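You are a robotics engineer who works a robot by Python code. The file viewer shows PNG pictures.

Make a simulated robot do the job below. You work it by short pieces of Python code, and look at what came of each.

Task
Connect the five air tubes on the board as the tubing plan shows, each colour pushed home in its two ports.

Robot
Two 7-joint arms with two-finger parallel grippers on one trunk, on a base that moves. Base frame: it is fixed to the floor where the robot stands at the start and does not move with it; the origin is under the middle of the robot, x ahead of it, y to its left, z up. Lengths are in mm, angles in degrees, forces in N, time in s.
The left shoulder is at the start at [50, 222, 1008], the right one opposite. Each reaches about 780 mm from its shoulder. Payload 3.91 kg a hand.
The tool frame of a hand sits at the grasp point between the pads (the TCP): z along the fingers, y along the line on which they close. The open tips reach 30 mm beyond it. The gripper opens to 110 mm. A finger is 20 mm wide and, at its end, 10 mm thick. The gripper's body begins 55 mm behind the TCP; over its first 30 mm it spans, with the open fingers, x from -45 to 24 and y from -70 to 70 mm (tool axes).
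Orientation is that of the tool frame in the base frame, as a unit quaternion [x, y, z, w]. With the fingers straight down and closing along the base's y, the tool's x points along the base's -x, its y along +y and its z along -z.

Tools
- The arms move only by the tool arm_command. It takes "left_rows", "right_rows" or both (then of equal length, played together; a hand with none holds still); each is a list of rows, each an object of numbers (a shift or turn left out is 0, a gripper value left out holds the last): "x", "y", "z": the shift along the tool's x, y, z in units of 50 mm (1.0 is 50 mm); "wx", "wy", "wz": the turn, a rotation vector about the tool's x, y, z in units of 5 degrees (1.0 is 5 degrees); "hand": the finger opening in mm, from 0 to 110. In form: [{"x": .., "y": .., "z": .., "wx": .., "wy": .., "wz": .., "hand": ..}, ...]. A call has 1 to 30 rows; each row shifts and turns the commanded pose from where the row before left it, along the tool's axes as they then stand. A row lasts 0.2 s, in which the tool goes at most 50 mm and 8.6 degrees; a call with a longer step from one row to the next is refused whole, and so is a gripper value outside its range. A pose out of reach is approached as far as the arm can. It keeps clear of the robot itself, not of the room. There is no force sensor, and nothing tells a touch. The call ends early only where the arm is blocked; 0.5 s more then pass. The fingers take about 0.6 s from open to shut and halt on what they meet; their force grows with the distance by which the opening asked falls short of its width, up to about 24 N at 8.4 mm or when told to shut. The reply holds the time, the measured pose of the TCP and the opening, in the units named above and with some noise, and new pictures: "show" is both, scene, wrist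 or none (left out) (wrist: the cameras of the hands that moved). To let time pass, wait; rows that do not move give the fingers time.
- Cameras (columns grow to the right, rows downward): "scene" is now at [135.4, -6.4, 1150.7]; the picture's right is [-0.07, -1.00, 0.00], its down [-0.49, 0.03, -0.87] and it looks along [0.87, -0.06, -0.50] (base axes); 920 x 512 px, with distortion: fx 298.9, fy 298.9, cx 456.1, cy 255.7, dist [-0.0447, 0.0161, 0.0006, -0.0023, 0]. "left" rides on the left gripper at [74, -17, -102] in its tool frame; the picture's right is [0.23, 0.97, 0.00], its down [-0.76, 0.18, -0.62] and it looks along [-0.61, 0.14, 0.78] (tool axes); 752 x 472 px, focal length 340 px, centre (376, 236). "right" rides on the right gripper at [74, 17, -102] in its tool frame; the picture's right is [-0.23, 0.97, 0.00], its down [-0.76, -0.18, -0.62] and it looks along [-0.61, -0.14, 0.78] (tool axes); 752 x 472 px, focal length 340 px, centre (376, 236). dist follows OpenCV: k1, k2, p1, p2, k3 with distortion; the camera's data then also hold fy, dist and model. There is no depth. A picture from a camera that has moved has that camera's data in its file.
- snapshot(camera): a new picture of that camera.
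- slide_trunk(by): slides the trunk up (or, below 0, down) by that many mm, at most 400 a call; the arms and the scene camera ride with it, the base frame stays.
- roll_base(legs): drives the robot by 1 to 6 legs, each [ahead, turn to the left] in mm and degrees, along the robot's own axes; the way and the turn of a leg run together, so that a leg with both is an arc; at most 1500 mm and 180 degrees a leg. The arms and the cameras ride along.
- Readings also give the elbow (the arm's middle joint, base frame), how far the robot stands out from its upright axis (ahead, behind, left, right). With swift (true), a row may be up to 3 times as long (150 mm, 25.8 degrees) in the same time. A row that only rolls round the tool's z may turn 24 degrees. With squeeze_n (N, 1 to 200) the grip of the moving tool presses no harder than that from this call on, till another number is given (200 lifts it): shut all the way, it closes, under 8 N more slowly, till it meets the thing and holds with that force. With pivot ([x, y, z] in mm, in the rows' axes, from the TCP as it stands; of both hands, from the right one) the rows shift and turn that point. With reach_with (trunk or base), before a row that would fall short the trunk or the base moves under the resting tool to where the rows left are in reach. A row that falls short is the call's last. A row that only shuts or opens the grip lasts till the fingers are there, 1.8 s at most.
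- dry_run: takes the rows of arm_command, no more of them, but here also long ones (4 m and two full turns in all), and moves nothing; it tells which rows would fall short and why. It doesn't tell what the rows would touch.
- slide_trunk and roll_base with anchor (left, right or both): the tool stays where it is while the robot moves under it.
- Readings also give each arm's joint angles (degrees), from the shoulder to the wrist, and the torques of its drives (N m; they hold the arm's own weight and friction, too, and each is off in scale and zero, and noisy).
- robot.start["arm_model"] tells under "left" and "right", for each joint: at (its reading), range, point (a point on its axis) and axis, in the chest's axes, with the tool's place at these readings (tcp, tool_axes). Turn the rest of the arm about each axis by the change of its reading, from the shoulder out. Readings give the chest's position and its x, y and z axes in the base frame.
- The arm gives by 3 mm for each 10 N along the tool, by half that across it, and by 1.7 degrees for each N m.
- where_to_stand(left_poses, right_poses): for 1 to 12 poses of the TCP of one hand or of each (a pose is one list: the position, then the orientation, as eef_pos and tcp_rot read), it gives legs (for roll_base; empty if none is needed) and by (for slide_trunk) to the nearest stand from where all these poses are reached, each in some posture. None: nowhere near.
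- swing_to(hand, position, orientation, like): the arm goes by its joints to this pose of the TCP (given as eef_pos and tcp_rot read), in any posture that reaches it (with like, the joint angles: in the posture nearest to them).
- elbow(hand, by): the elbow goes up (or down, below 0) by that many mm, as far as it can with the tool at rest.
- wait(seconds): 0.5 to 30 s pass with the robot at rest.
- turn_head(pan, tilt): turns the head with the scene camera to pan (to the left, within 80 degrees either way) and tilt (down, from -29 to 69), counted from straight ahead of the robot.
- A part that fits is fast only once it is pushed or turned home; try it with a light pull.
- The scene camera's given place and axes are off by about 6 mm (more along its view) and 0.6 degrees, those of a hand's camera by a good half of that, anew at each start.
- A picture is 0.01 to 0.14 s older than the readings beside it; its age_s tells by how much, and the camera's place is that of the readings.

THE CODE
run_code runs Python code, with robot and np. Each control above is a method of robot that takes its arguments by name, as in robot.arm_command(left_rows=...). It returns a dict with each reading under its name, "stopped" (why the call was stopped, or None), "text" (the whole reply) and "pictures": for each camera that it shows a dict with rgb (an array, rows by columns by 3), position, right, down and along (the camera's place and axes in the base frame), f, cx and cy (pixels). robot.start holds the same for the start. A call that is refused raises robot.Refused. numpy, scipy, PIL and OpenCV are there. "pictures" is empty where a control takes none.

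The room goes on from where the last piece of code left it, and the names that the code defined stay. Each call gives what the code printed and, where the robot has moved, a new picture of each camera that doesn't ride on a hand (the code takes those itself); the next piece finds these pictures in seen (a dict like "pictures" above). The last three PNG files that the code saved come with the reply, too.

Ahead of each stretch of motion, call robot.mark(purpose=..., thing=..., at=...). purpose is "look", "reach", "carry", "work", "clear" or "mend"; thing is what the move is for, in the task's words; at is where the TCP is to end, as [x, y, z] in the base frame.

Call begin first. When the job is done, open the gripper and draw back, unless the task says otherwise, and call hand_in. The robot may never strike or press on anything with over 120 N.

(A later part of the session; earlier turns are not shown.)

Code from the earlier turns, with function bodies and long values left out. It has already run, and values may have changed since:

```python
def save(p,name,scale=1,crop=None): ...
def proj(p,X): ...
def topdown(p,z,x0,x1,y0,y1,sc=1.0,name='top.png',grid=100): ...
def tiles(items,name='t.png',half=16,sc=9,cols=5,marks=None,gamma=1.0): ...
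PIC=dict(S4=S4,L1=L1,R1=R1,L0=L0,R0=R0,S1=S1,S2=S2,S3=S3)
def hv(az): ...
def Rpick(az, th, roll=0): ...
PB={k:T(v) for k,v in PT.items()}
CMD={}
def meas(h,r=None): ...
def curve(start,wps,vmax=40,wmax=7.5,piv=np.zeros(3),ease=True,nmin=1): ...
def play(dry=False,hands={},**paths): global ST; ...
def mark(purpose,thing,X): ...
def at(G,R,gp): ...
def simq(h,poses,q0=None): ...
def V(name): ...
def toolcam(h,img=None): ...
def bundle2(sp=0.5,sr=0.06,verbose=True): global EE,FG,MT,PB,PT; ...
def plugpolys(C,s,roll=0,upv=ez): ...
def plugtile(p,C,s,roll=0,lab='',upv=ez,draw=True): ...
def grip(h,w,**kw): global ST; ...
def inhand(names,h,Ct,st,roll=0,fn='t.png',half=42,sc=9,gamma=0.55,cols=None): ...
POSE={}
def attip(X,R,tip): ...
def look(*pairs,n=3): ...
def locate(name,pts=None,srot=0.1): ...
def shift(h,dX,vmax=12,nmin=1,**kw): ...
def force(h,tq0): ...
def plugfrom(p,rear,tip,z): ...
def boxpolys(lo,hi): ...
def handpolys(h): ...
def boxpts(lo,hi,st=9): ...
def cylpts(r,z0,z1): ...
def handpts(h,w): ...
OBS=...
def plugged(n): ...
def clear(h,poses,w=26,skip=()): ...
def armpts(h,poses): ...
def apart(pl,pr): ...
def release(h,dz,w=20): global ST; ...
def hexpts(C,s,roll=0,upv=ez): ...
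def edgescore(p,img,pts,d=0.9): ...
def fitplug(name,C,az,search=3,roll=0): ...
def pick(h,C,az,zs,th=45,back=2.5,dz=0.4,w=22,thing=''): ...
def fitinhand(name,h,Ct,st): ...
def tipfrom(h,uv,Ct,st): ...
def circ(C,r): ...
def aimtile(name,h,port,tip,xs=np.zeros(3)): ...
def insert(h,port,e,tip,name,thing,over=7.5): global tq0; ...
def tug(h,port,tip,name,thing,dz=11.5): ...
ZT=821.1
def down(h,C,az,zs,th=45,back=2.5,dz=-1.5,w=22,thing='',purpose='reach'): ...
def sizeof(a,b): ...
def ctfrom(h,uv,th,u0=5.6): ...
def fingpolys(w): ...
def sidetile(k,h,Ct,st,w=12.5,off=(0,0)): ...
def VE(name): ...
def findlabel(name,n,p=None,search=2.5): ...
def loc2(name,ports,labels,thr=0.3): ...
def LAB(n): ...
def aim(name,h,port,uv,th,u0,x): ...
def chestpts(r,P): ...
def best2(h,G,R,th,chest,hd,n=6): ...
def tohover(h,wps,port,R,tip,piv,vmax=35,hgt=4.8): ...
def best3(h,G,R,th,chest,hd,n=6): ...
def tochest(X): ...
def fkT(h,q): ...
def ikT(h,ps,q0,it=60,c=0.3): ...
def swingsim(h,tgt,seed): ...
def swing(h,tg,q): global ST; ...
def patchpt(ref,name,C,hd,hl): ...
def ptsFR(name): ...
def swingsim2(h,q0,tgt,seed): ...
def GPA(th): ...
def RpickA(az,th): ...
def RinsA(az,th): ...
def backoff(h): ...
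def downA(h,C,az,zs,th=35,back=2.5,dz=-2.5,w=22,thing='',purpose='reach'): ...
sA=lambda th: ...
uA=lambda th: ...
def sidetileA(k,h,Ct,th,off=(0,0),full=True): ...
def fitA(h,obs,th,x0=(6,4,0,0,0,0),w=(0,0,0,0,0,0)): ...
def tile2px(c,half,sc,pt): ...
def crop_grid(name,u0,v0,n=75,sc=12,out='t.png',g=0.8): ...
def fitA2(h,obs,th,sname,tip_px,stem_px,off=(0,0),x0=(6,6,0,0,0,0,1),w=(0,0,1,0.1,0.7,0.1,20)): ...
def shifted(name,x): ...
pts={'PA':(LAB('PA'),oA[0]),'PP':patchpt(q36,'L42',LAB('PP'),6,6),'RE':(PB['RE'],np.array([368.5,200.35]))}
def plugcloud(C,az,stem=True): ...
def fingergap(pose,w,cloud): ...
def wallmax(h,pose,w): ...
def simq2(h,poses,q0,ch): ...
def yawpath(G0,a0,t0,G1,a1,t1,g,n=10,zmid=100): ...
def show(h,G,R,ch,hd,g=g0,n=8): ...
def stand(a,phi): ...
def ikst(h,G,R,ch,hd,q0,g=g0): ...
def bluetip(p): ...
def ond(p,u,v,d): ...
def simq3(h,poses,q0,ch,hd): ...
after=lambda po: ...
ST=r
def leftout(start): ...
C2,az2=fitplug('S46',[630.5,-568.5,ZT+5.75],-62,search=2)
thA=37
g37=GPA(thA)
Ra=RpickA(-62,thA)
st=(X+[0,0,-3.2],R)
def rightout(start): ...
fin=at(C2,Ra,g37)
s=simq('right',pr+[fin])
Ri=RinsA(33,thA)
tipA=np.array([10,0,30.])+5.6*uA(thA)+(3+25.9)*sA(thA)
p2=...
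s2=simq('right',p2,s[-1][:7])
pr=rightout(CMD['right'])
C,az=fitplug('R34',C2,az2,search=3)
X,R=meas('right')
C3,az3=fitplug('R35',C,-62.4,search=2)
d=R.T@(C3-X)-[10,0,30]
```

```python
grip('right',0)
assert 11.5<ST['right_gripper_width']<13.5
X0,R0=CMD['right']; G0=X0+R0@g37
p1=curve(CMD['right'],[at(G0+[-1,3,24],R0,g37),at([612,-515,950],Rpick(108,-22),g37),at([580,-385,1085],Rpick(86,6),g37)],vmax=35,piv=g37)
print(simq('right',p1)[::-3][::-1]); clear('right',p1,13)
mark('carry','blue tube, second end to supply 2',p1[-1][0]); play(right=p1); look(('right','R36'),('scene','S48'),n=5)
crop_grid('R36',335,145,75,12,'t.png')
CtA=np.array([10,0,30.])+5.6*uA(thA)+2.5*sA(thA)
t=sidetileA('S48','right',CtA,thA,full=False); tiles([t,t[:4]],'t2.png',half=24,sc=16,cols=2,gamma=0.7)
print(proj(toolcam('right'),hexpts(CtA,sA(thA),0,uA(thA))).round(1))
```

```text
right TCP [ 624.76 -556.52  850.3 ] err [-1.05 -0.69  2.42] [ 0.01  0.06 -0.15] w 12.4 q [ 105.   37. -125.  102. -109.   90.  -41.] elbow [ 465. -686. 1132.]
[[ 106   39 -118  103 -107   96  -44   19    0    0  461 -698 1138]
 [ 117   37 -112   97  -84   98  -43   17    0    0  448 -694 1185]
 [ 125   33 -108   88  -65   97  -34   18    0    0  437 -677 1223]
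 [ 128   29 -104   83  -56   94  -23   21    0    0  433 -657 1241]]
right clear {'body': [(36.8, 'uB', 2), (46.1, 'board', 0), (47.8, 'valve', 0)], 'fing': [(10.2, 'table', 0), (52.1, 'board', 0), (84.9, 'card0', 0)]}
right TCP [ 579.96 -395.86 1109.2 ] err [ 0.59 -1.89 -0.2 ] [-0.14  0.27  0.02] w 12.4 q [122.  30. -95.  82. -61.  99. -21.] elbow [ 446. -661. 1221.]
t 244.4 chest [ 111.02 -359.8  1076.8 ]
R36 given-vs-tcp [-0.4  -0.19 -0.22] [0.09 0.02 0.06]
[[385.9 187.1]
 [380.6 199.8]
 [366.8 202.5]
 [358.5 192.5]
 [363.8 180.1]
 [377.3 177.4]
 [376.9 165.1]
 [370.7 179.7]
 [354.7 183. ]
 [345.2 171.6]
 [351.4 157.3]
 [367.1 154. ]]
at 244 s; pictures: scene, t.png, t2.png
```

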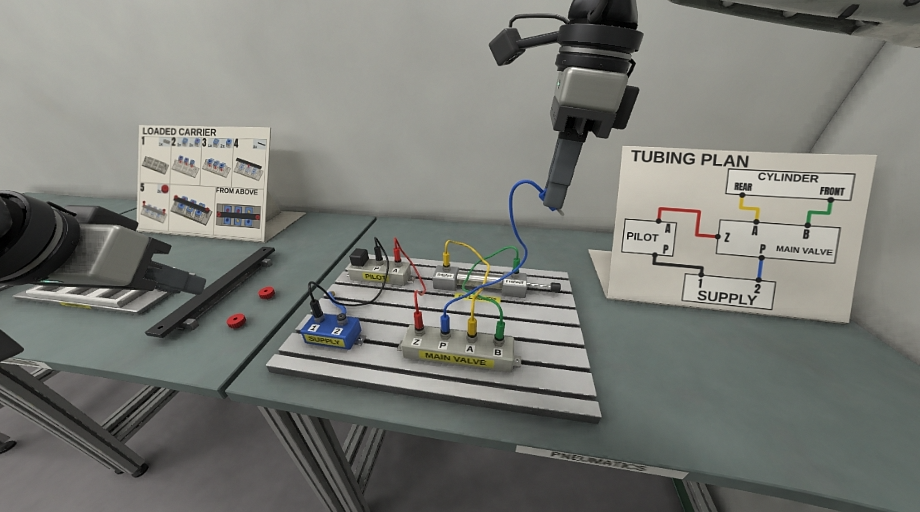

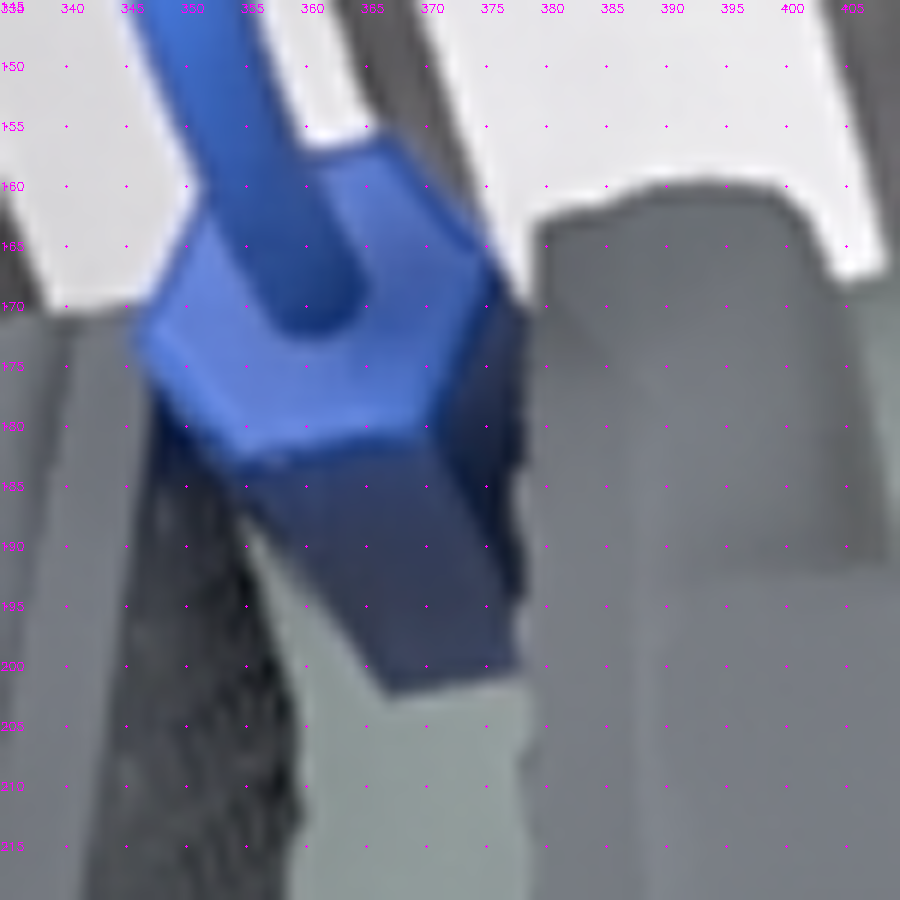

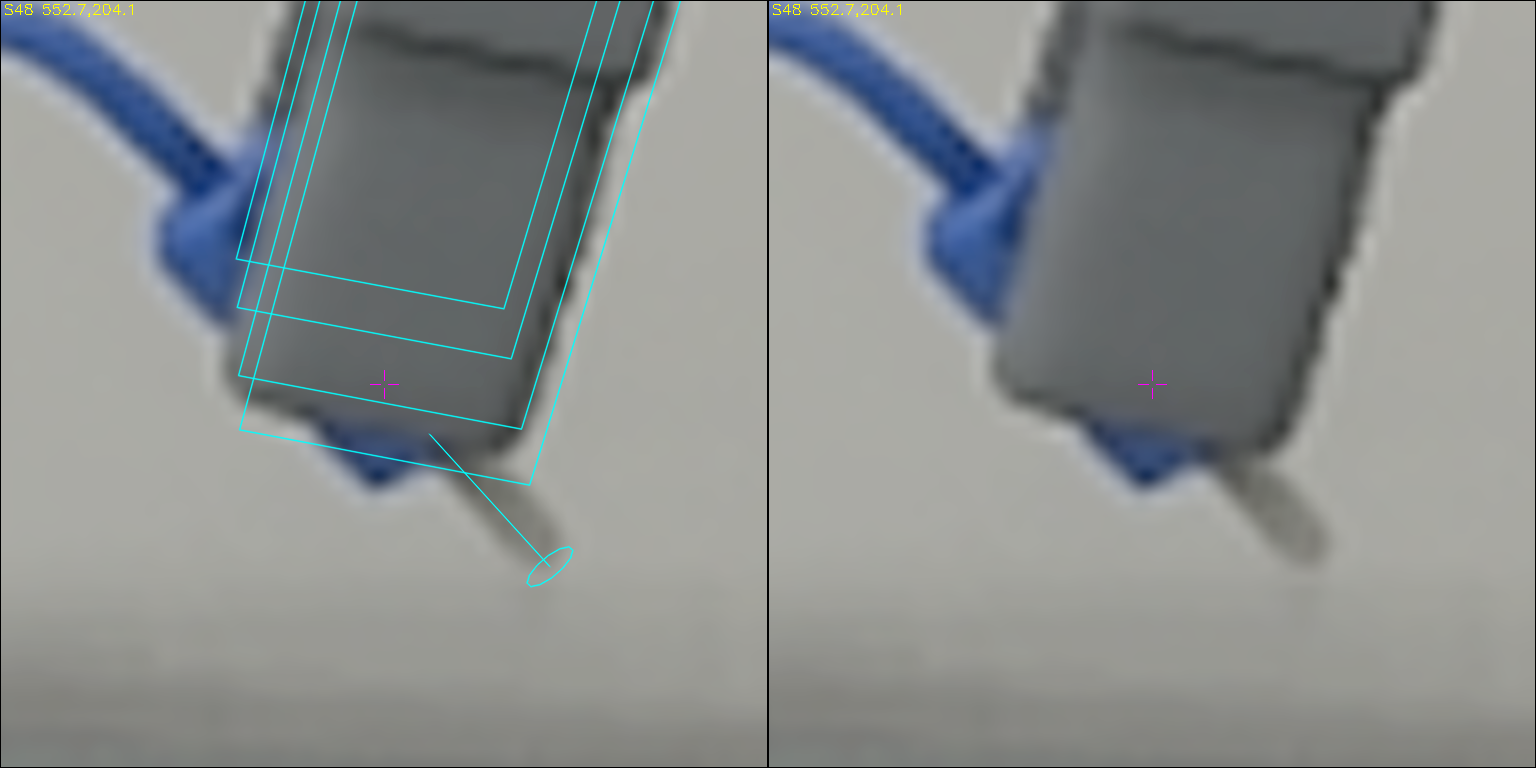

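```python
obsA={2:(367.2,202.7),6:(376.6,166.0),7:(370.6,180.5),8:(354.3,183.6),9:(345.2,172),11:(366.8,155.2)}
Cb2,sb2,xb2=fitA2('right',obsA,thA,'S48',(562.95,215.0),(558.6,210.1),off=(-0.6,-0.85),x0=(5.6,2.5,0,0,0,0,1),w=(0,0,1,0.3,3,0.1,20))
tipA=Cb2+25.9*sb2; the=thA+xb2[3]; Ri=RinsA(33,the)
ps=tohover('right',[at([558,-215,1075],Rpick(54,36),g37),at([551,-112,985],Rpick(35,52),g37)],'S2',Ri,tipA,g37,vmax=36)
fin=attip(PB['S2']+[0,0,-14],Ri,tipA); s=simq('right',ps+[fin]); print(len(ps)); print(s[::-3][::-1]); clear('right',ps+[fin],13); apart([CMD['left']],ps)
assert s[:,7].min()>4 and abs(the-thA)<4
mark('carry','blue tube, second end to supply 2',ps[-1][0]); play(right=ps); look(('right','R37'),('left','L60'),('scene','S49'),n=4)
save(PIC['R37'],'a.png',2); save(PIC['L60'],'b.png',5,crop=(60,0,300,160))
```

```text
u,s,y,pitch,yaw,roll,k [ 5.68  3.05 -0.14 -0.08  0.13  0.41  0.99] sd [0.2  0.45 0.11 0.5  0.3  0.83 0.01] res [-0.4  0.2 -0.  -0.  -0.2 -0.1  0.3 -0.1  0.1  0.3  0.2 -0.2 -0.1 -0.1  0.2] tip [-16.56  -0.08  42.86]
17
[[ 124   28  -97   89  -61   83   -2   32    0    0  444 -648 1228]
 [ 123   22  -96   97  -75   64   30   45    0    0  451 -620 1229]
 [ 122    7 -101  101 -105   57   74   30    0    0  454 -543 1229]
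 [ 110   -7 -107   95 -128   64   96   16    0    0  462 -468 1174]
 [ 105   -8 -108   94 -134   66   98   15    0    0  469 -462 1144]
 [ 100   -8 -109   94 -138   66   99   15    0    0  472 -459 1122]]
right clear {'body': [(37.4, 'uZ', 17), (42.5, 'plugZ', 17), (54.7, 'Z', 17)], 'fing': [(0.6, 'S2', 17), (12.9, 'supply', 17), (13.1, 'uS1', 12)]}
apart [349 331 299 268 238 210 184 158 125  96  79  78  80  82  85  86  87]
right TCP [ 534.09 -113.77  925.2 ] err [ 2.07 -0.   -0.56] [ 0.03  0.11 -0.2 ] w 12.4 q [ 115.  -13. -118.   94. -128.   56.  108.] elbow [ 444. -442. 1188.]
t 248.1 chest [ 111.09 -359.13 1075.2 ]
R37 given-vs-tcp [-0.26  0.09 -1.92] [ 0.    0.11 -0.04]
L60 given-vs-tcp [ 1.21 -1.83  0.1 ] [-0.04 -0.09  0.11]
at 248 s; pictures: scene, a.png, b.png
```

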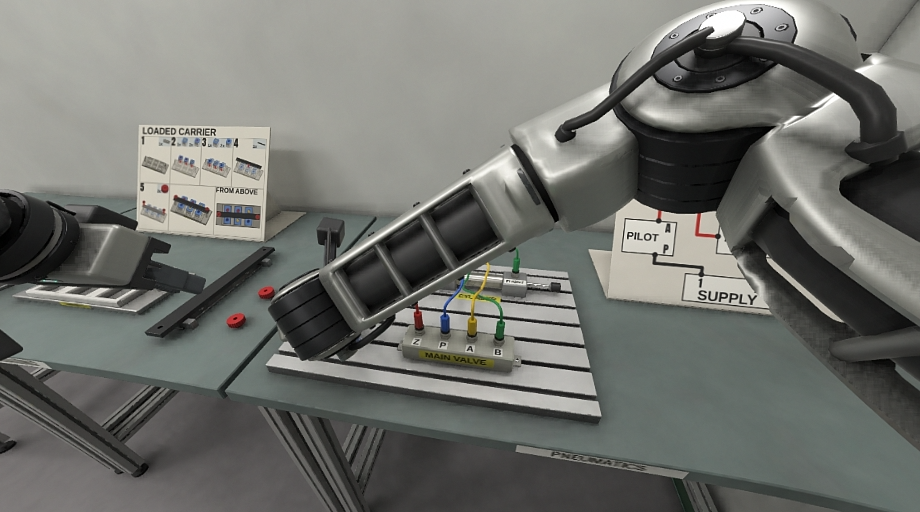

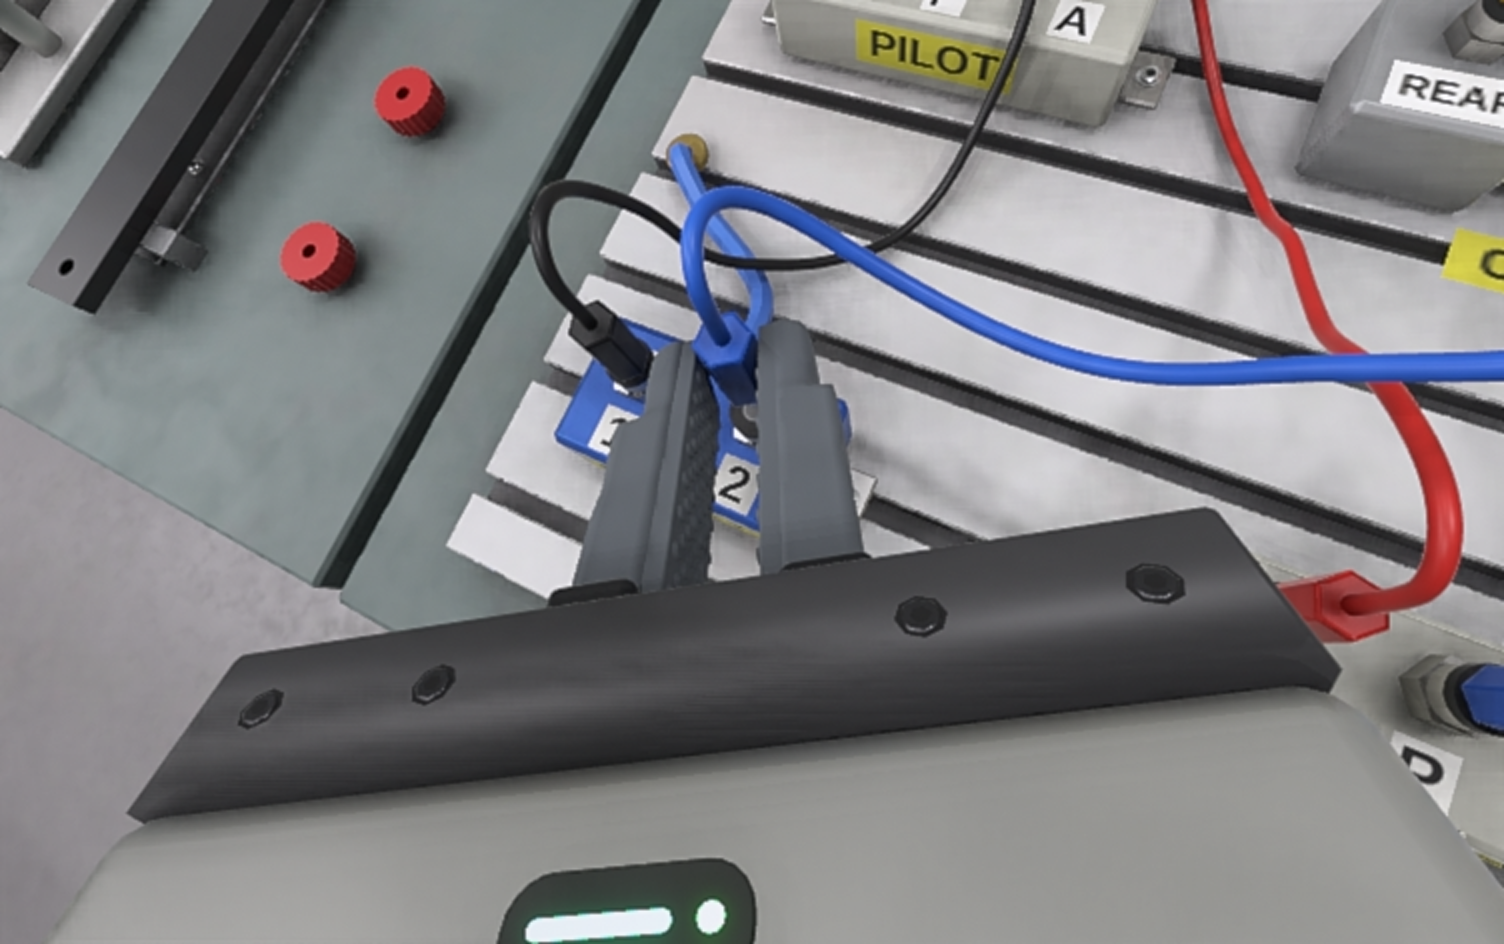

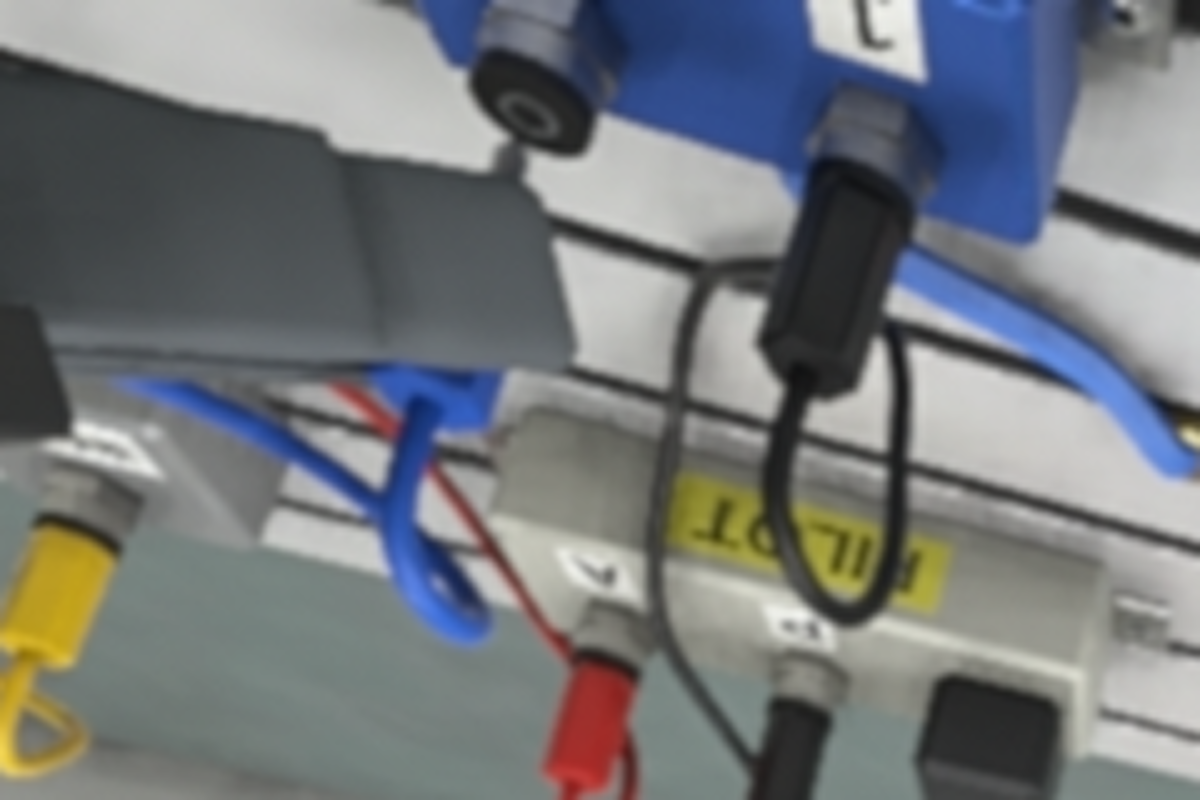

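```python
x=loc2('R37',[],['S2','PA'])
X,R=POSE['R37']['right']; e=X+x[:3]+R@tipA-PB['S2']; print('offset',e)
xl=loc2('L60',['S2'],['PA','PP'])
ql=shifted('L60',xl); tw=PB['S2']+e
t3=(ql,*proj(ql,PB['S2']+[0,0,3]),'L60',[proj(ql,circ(PB['S2'],2.9)),proj(ql,[tw,tw+[0,0,13]]),proj(ql,[PB['S2'],PB['S2']+[0,0,12]])])
t1=aimtile('R37','right','S2',tipA,x[:3]); t2=plugtile(V('R37'),X+R@Cb2,R@sb2,xb2[5],'m',upv=R@uA(the))
tiles([t1,t2],'t2.png',half=36,sc=11,cols=2,gamma=0.6); tiles([t3,t3[:4]],'t.png',half=18,sc=20,cols=2,gamma=0.6)
q=shifted('R37',x); topdown(q,868,520,560,-120,-80,20,'t3.png',10); print(LAB('S2'))
```

```text
lab S2 [1.02 0.5 ] 51 | 
R37 shift [-0.91 -0.4  -0.22] rot [-0.01  0.02  0.  ] sd [0.37 0.47 1.15] res [0.   0.02]
offset [ 1.14 -0.45  3.98]
S2 [-0.37 -0.93] 0.45 | lab PA [ 2.62 -1.01] -7 | lab PP [-0.01 -0.87] 8 | 
L60 shift [ 0.13  0.58 -0.06] rot [ 0.01 -0.    0.03] sd [1.09 0.69 0.78] res [0.02 0.  ]
[ 533.91 -100.45  867.98]
at 248 s; pictures: t2.png, t.png, t3.png
```

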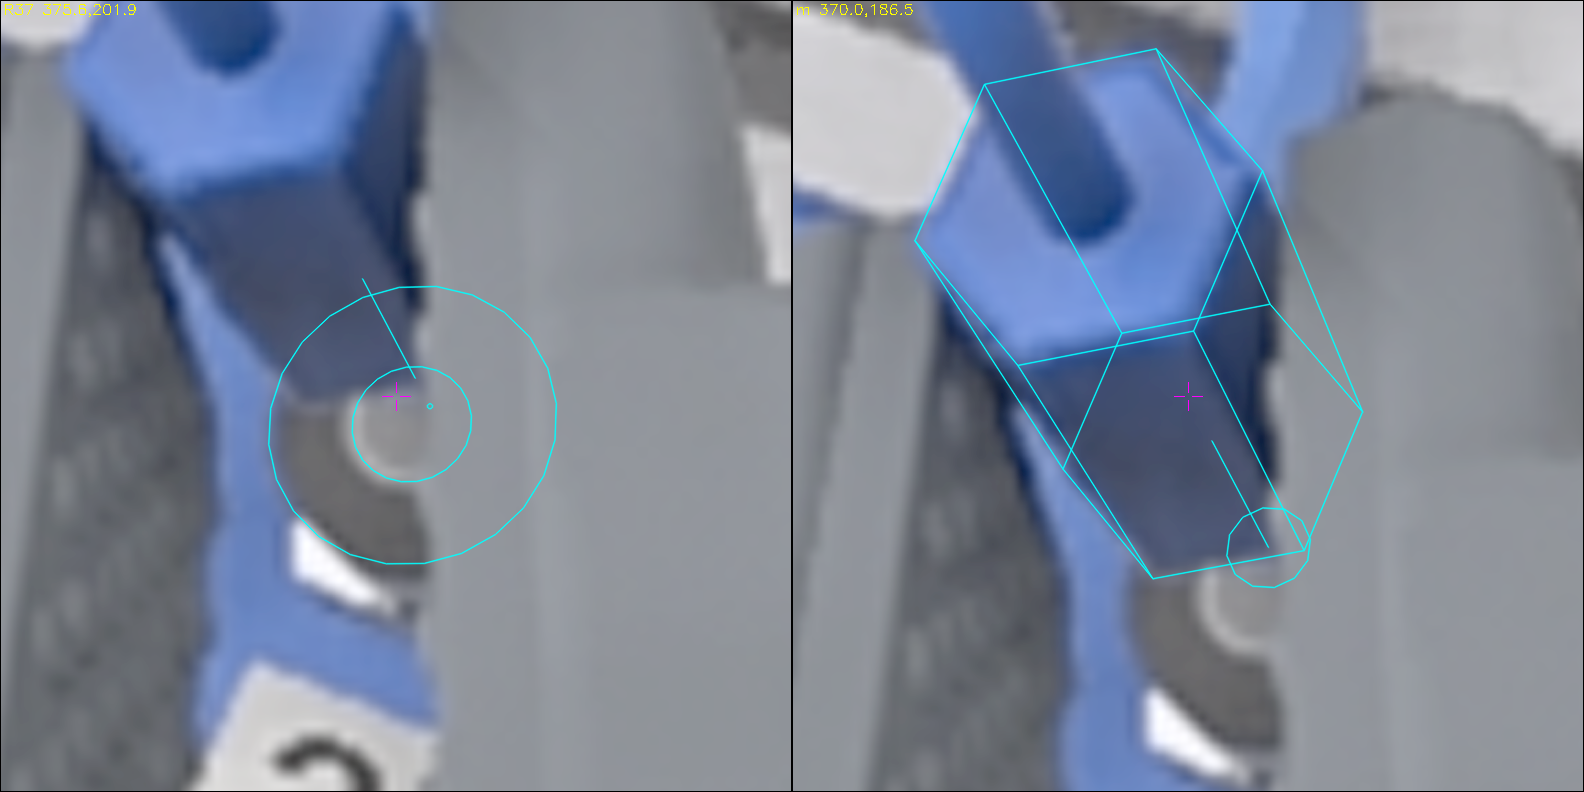

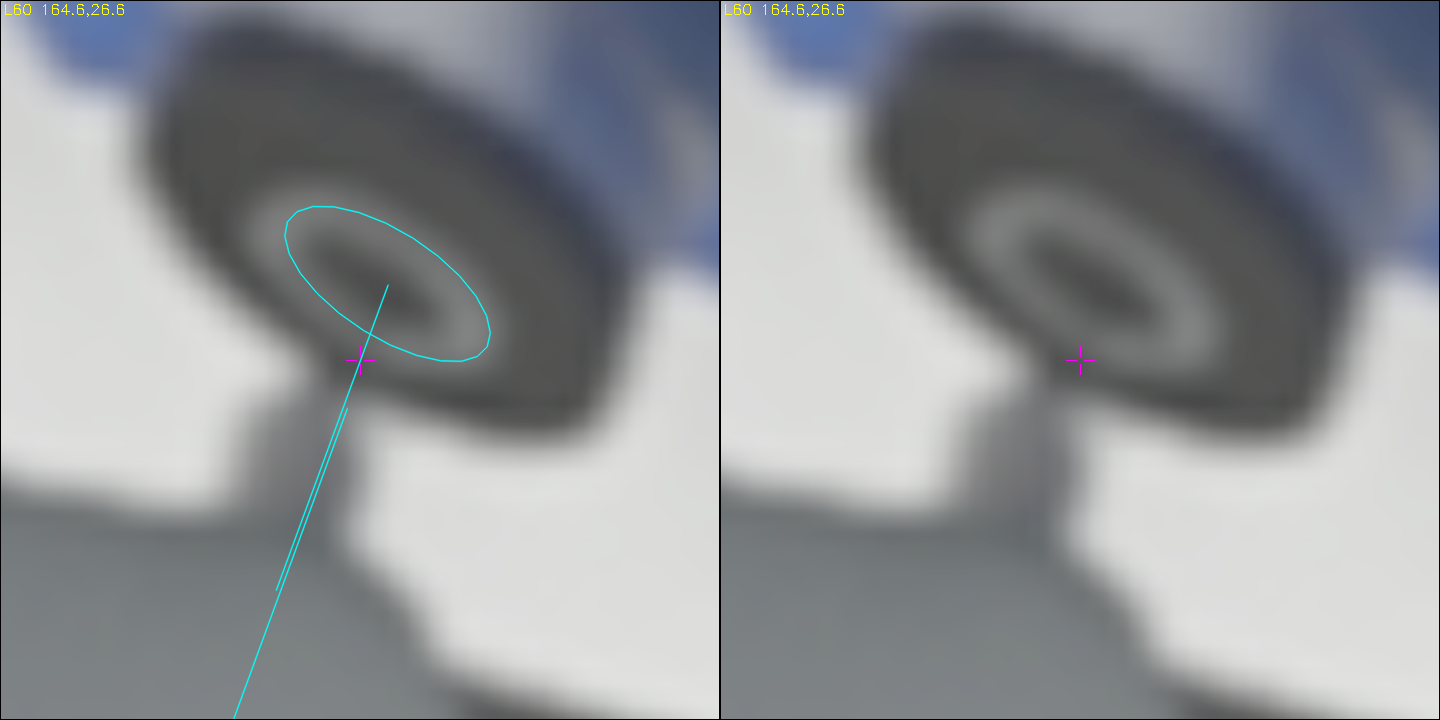

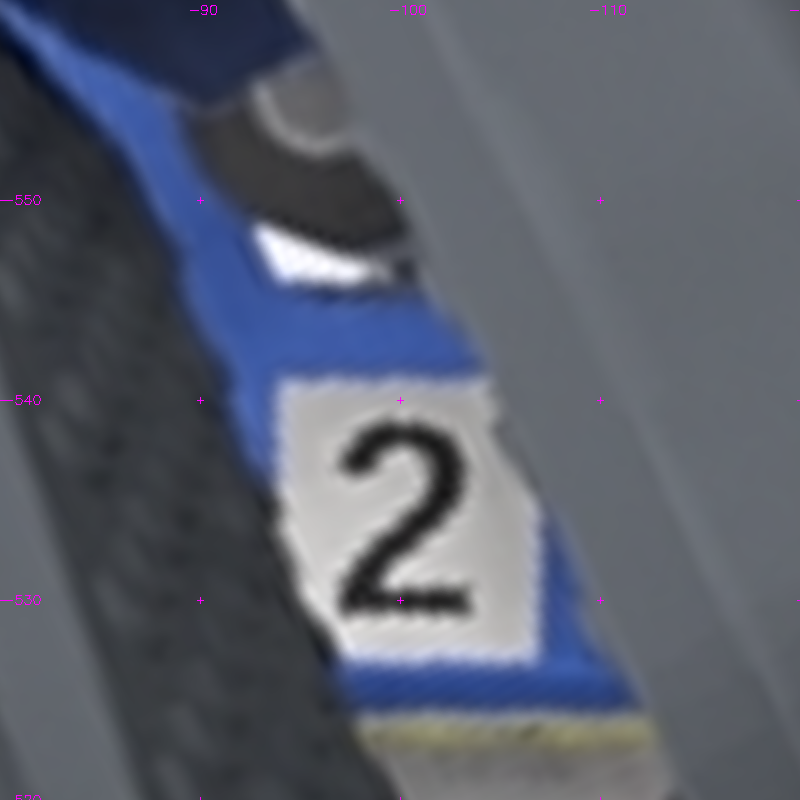

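```python
e=np.array([0.85,-0.6,4.3])
insert('right','S2',e,tipA,'R38','blue tube, push home in supply 2',over=7.2)
x=loc2('R38',[],['S2']); X,R=POSE['R38']['right']; print('tip',X+x[:3]+R@tipA-PB['S2'])
look(('left','L61')); save(PIC['L61'],'b.png',5,crop=(60,0,300,160))
tiles([(V(k),370,195,k) for k in('R37','R38')],'t2.png',half=50,sc=7,cols=2,gamma=0.7)
```

```text
right TCP [ 533.56 -113.66  907.3 ] err [ 2.4  -0.5   6.64] [ 0.49 -0.71 -0.05] w 12.4 q [ 110.  -12. -118.   94. -134.   59.  109.] elbow [ 456. -441. 1164.]
t 250.4 chest [ 109.86 -360.13 1076.9 ]
R38 given-vs-tcp [-0.55 -0.2  -0.84] [ 0.03 -0.05  0.07]
tip read [  2.04   0.41 -13.29] F [  0.18   0.97 -12.74]
lab S2 [1.95 0.31] -3 | 
Traceback (most recent call last):
  File "code160", line 3, in <module>
    x=loc2('R38',[],['S2']); X,R=POSE['R38']['right']; print('tip',X+x[:3]+R@tipA-PB['S2'])
  File "code57", line 33, in loc2
    print(); return locate(name,pts)
                    ~~~~~~^^^^^^^^^^
  File "code30", line 7, in locate
    p=V(name); pts=pts or {n:(PB[n],uv) for n,uv in ob[name].items() if n in PORTS}
                                                    ~~^^^^^^
KeyError: 'R38'
at 250 s; pictures: scene
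```

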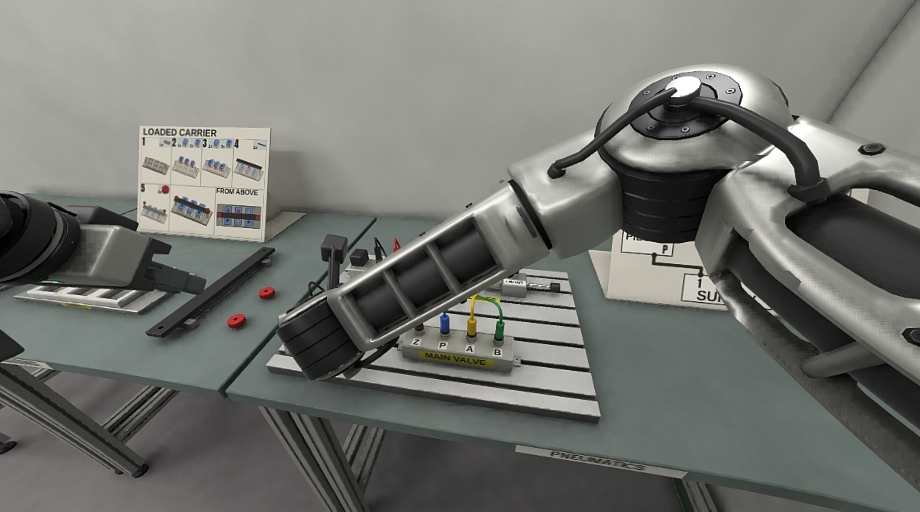

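```python
look(('left','L61')); save(PIC['L61'],'b.png',5,crop=(60,0,300,160))
tiles([(V(k),370,195,k) for k in('R37','R38')],'t2.png',half=50,sc=7,cols=2,gamma=0.7)
q37=shifted('R37',np.array([-0.91,-0.4,-0.22,0,0,0]))
pts={'2':patchpt(q37,'R38',[535,-100,868],4,3),'pl':patchpt(q37,'R38',[684,-140,836.8],8,8)}
x=locate('R38',{'2':pts['2']}); X,R=POSE['R38']['right']; print('tip',X+x[:3]+R@tipA-PB['S2'])
```

```text
L61 given-vs-tcp [ 1.79 -2.44  2.18] [-0.09 -0.21  0.08]
patch [ 535. -100.  868.] [1.81 0.16] 0.86 | Traceback (most recent call last):
  File "code161", line 4, in <module>
    pts={'2':patchpt(q37,'R38',[535,-100,868],4,3),'pl':patchpt(q37,'R38',[684,-140,836.8],8,8)}
                                                        ~~~~~~~^^^^^^^^^^^^^^^^^^^^^^^^^^^^^^^^
  File "code82", line 7, in patchpt
    di=i+sub(m[i-1:i+2,j])-4*sc; dj=j+sub(m[i,j-1:j+2])-4*sc; off=np.array([-di,-dj,0])/sc
                                      ~~~^^^^^^^^^^^^^^
  File "code82", line 6, in sub
    def sub(v): return (v[0]-v[2])/(2*(v[0]-2*v[1]+v[2]))
                             ~^^^
IndexError: index 2 is out of bounds for axis 0 with size 2
at 250 s; pictures: b.png, t2.png
```

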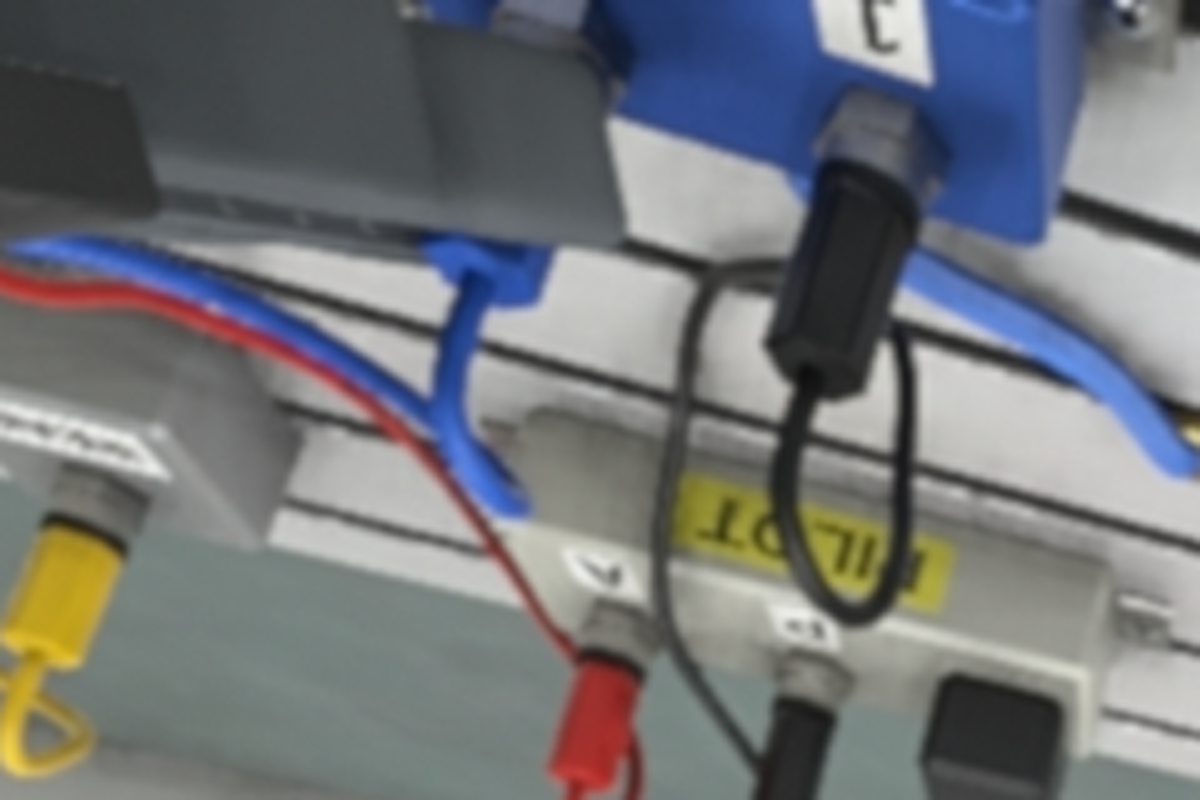

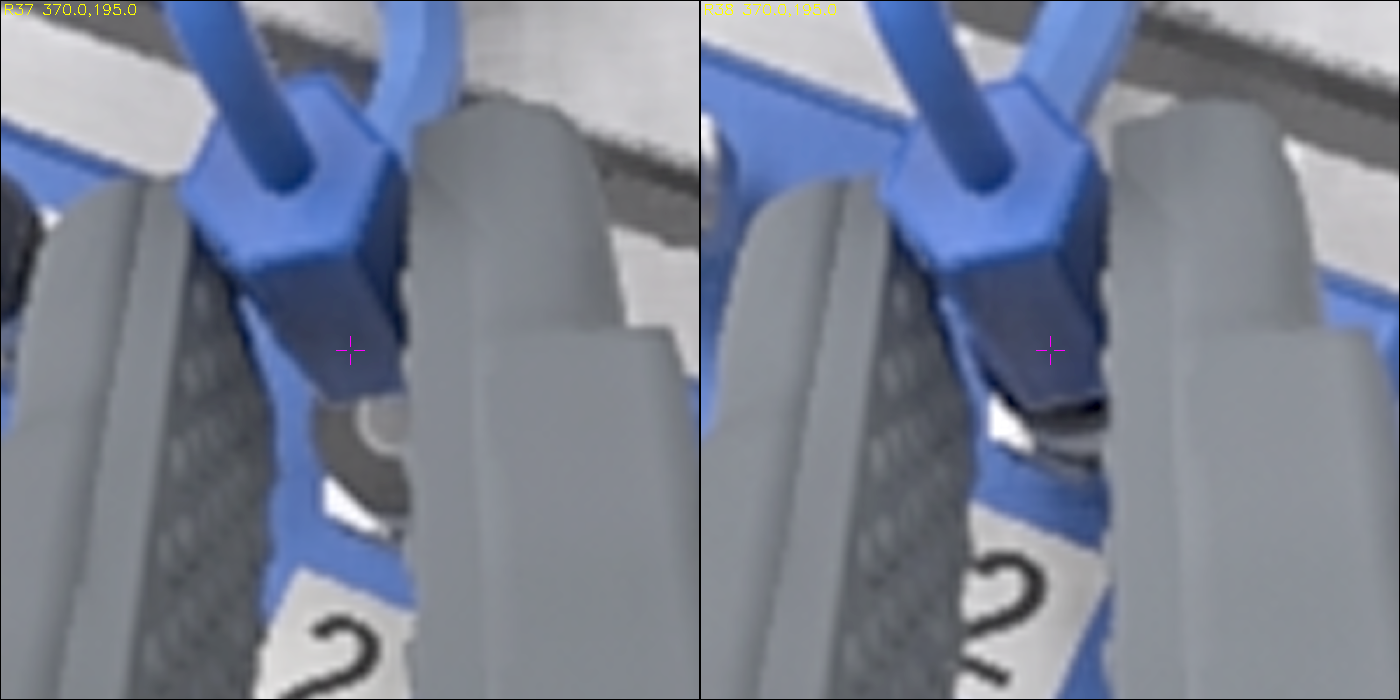

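```python
tug('right','S2',tipA,'R39','blue tube in supply 2',dz=10.3)
look(('left','L62'))
tiles([(V(k),370,195,k) for k in('R38','R39')],'t2.png',half=50,sc=7,cols=2,gamma=0.7)
ts=[]
for k in ('L61','L62'):
    xl=np.array([0,0,0,0,0,0.]); p=V(k); Cs=PB['S2']+[0,0,12.2]
    ts.append((p,*proj(p,PB['S2']+[0,0,18]),k,[proj(p,circ(PB['S2']+[0,0,24.3],6.2)),proj(p,circ(PB['S1']+[0,0,24.3],6.2))]))
tiles(ts,'t.png',half=60,sc=6,cols=2,gamma=0.7)
```

```text
right TCP [ 533.94 -113.44  907.7 ] err [ 2.78 -0.27 -3.26] [ 0.08  0.06 -0.01] w 12.4 q [ 110.  -12. -117.   94. -132.   59.  108.] elbow [ 455. -444. 1166.]
t 251.4 chest [ 110.79 -358.11 1075.6 ]
R39 given-vs-tcp [-1.15 -0.41 -2.01] [-0.   -0.01  0.12]
tip read [  1.89   0.38 -13.26] F [-4.65 -4.46  5.42]
L62 given-vs-tcp [ 1.21 -1.32  2.54] [-0.24  0.21 -0.  ]
at 251 s; pictures: scene, t2.png, t.png
```

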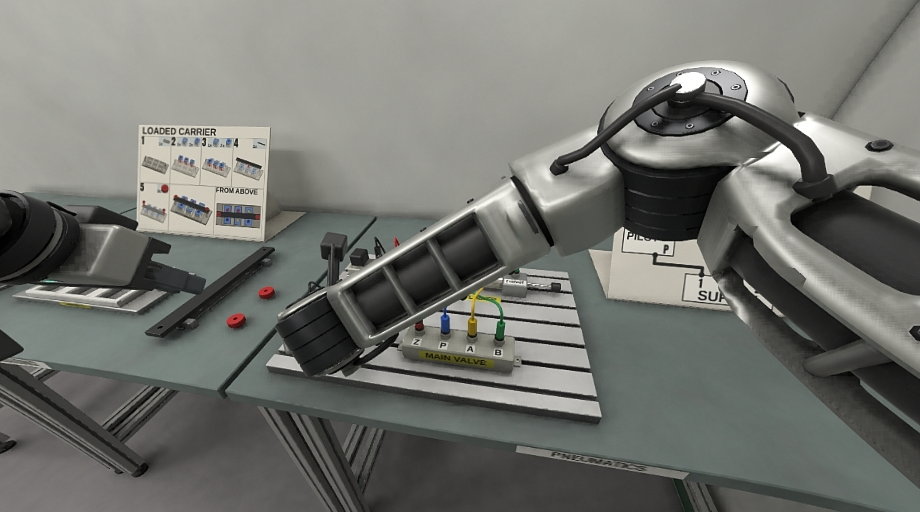

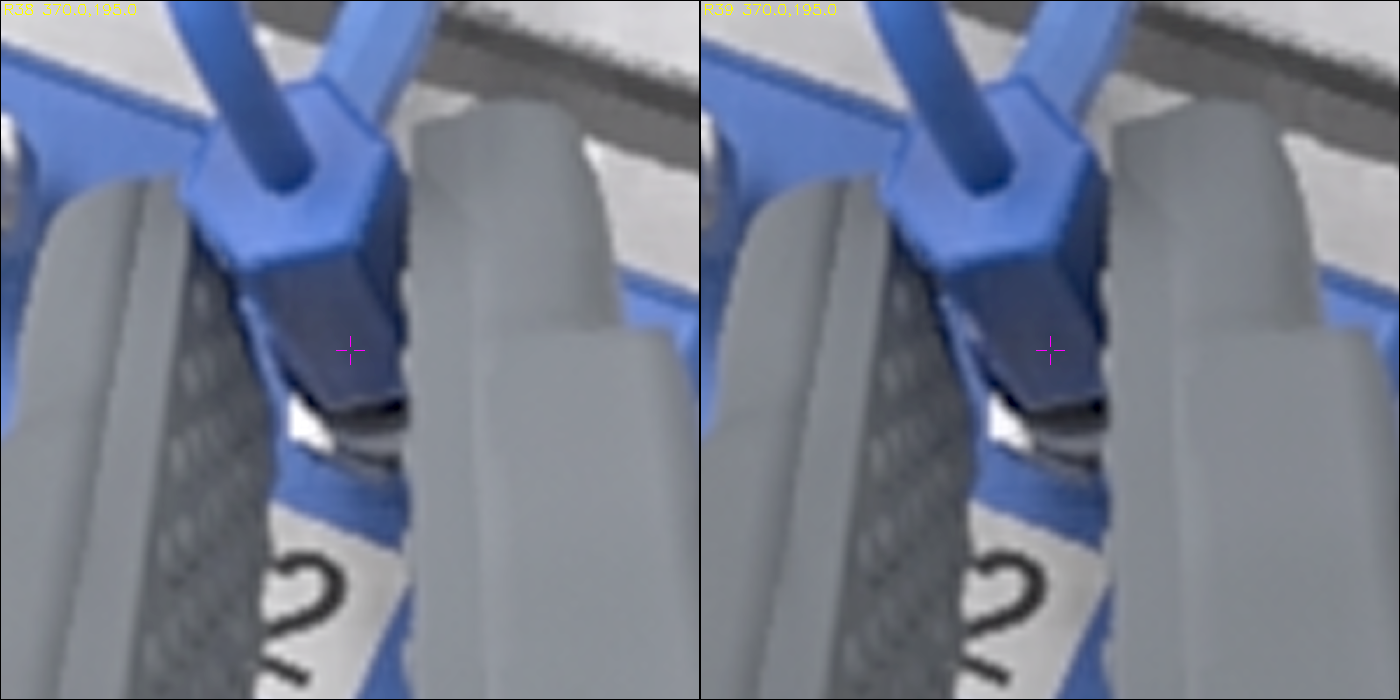

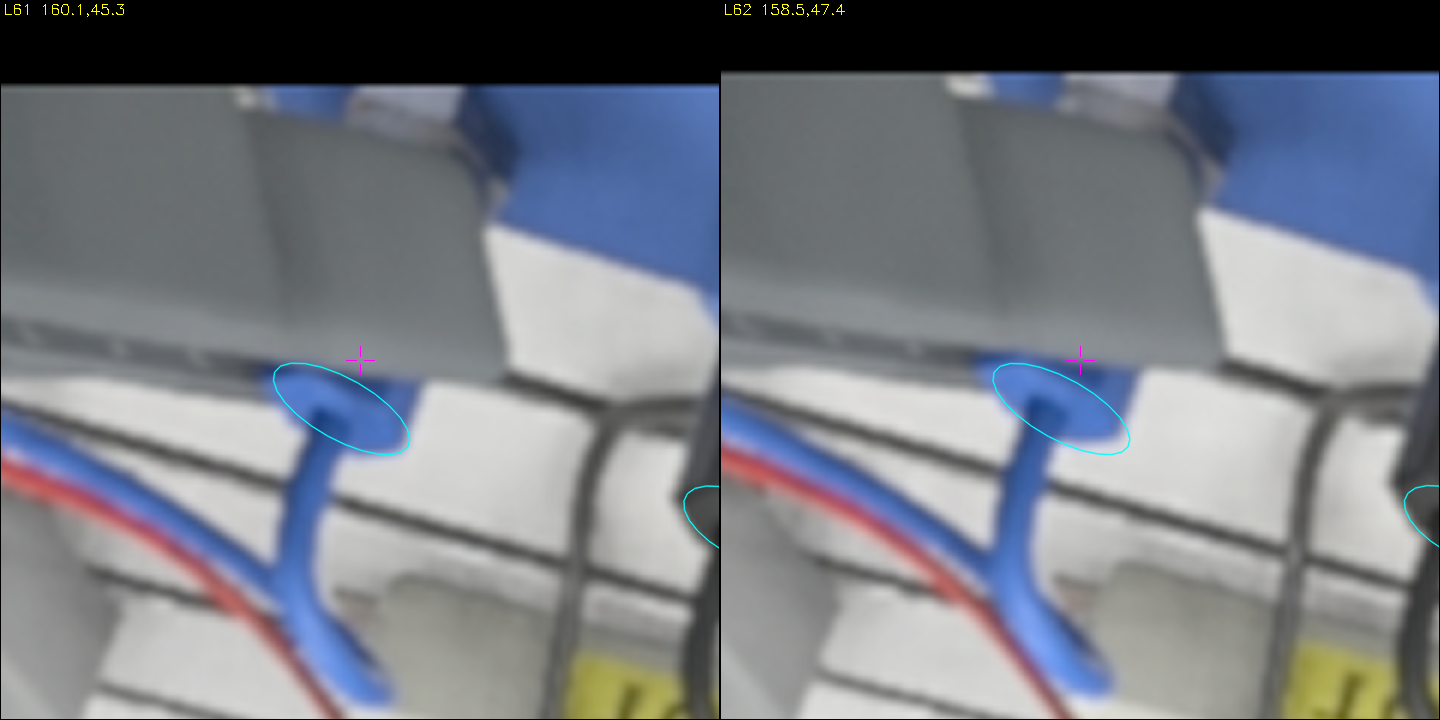

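```python
plugged('S2')
X,R=CMD['right']; st=(X+[0,0,-3.2],R)
def rout(start):
    sv=CMD['right']; CMD['right']=start; b=backoff('right'); CMD['right']=sv
    return curve(start,b+[(np.array([485,-200,1015.]),Rpick(32,46)),(np.array([475,-380,1045.]),Rpick(30,32)),(np.array([480,-560,1040.]),Rpick(28,22))],vmax=38)
pr=rout(st); s=simq('right',pr); print(len(pr)); print(s[::-2][::-1]); clear('right',pr,20); apart([CMD['left']],pr)
```

```text
16
[[ 110   -7 -109  102 -132   67  104   16    0    0  463 -464 1167]
 [ 116    1 -102  111 -121   71   99   24    0    0  462 -508 1203]
 [ 120   13  -97  119 -107   73   92   25    0    0  458 -570 1223]
 [ 123   26  -94  127  -97   75   84   17    0    0  448 -640 1223]
 [ 123   41  -92  133  -89   78   75   11    0    0  426 -712 1206]
 [ 124   57  -90  137  -82   82   63    7    0    0  388 -776 1175]
 [ 123   72  -89  137  -77   88   49    7    0    0  339 -824 1138]
 [ 122   80  -88  135  -76   92   40    9    0    0  310 -842 1115]]
right clear {'body': [(39.9, 'uZ', 0), (50.0, 'plugZ', 0), (66.4, 'Z', 0)], 'fing': [(3.4, 'plugS2', 0), (13.2, 'S2', 0), (17.5, 'uS1', 0)]}
apart [ 91  90  95 110 137 169 201 235 269 303 337 372 407 441 469 483]
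at 251 s; pictures: none, as the robot has not moved
```

```python
mark('clear','blue tube in supply 2',pr[-1][0]); release('right',-3.2,20)
pr=rout(CMD['right']); play(right=pr,hands={'right':[20]*4+[40]*(len(pr)-4)})
look(('scene','S50'),('left','L63'),('right','R40'),n=6)
save(PIC['S50'],'a.png',5,crop=(280,220,600,400)); save(PIC['L63'],'b.png',4,crop=(0,0,330,220))
ts=[]
p=V('S50')
for n in ['S1','PP','PA','Z','RE','A','FR','B','S2','P']:
    ts.append((p,*proj(p,PB[n]+[0,0,8]),n,[proj(p,circ(PB[n]+[0,0,24.3],6.0))]))
tiles(ts,'t.png',half=20,sc=8,cols=5,gamma=0.8)
```

```text
right TCP [ 532.43 -114.13  906.  ] err [ 1.27 -0.96 -1.76] [-0.08  0.11 -0.24] w 20.0 q [ 110.  -12. -118.   94. -133.   59.  108.] elbow [ 453. -443. 1164.]
right TCP [ 481.92 -559.3  1038.7 ] err [ 1.92  0.7  -1.3 ] [ 0.08 -0.27 -0.11] w 40.0 q [ 135.   79. -103.  135.  -76.   89.   39.] elbow [ 305. -846. 1125.]
t 256.4 chest [ 111.29 -359.74 1078.  ]
L63 given-vs-tcp [ 1.03 -0.98  2.37] [-0.09  0.08  0.05]
R40 given-vs-tcp [-0.9   1.7  -0.09] [-0.03 -0.   -0.09]
at 256 s; pictures: scene, a.png, b.png, t.png
```

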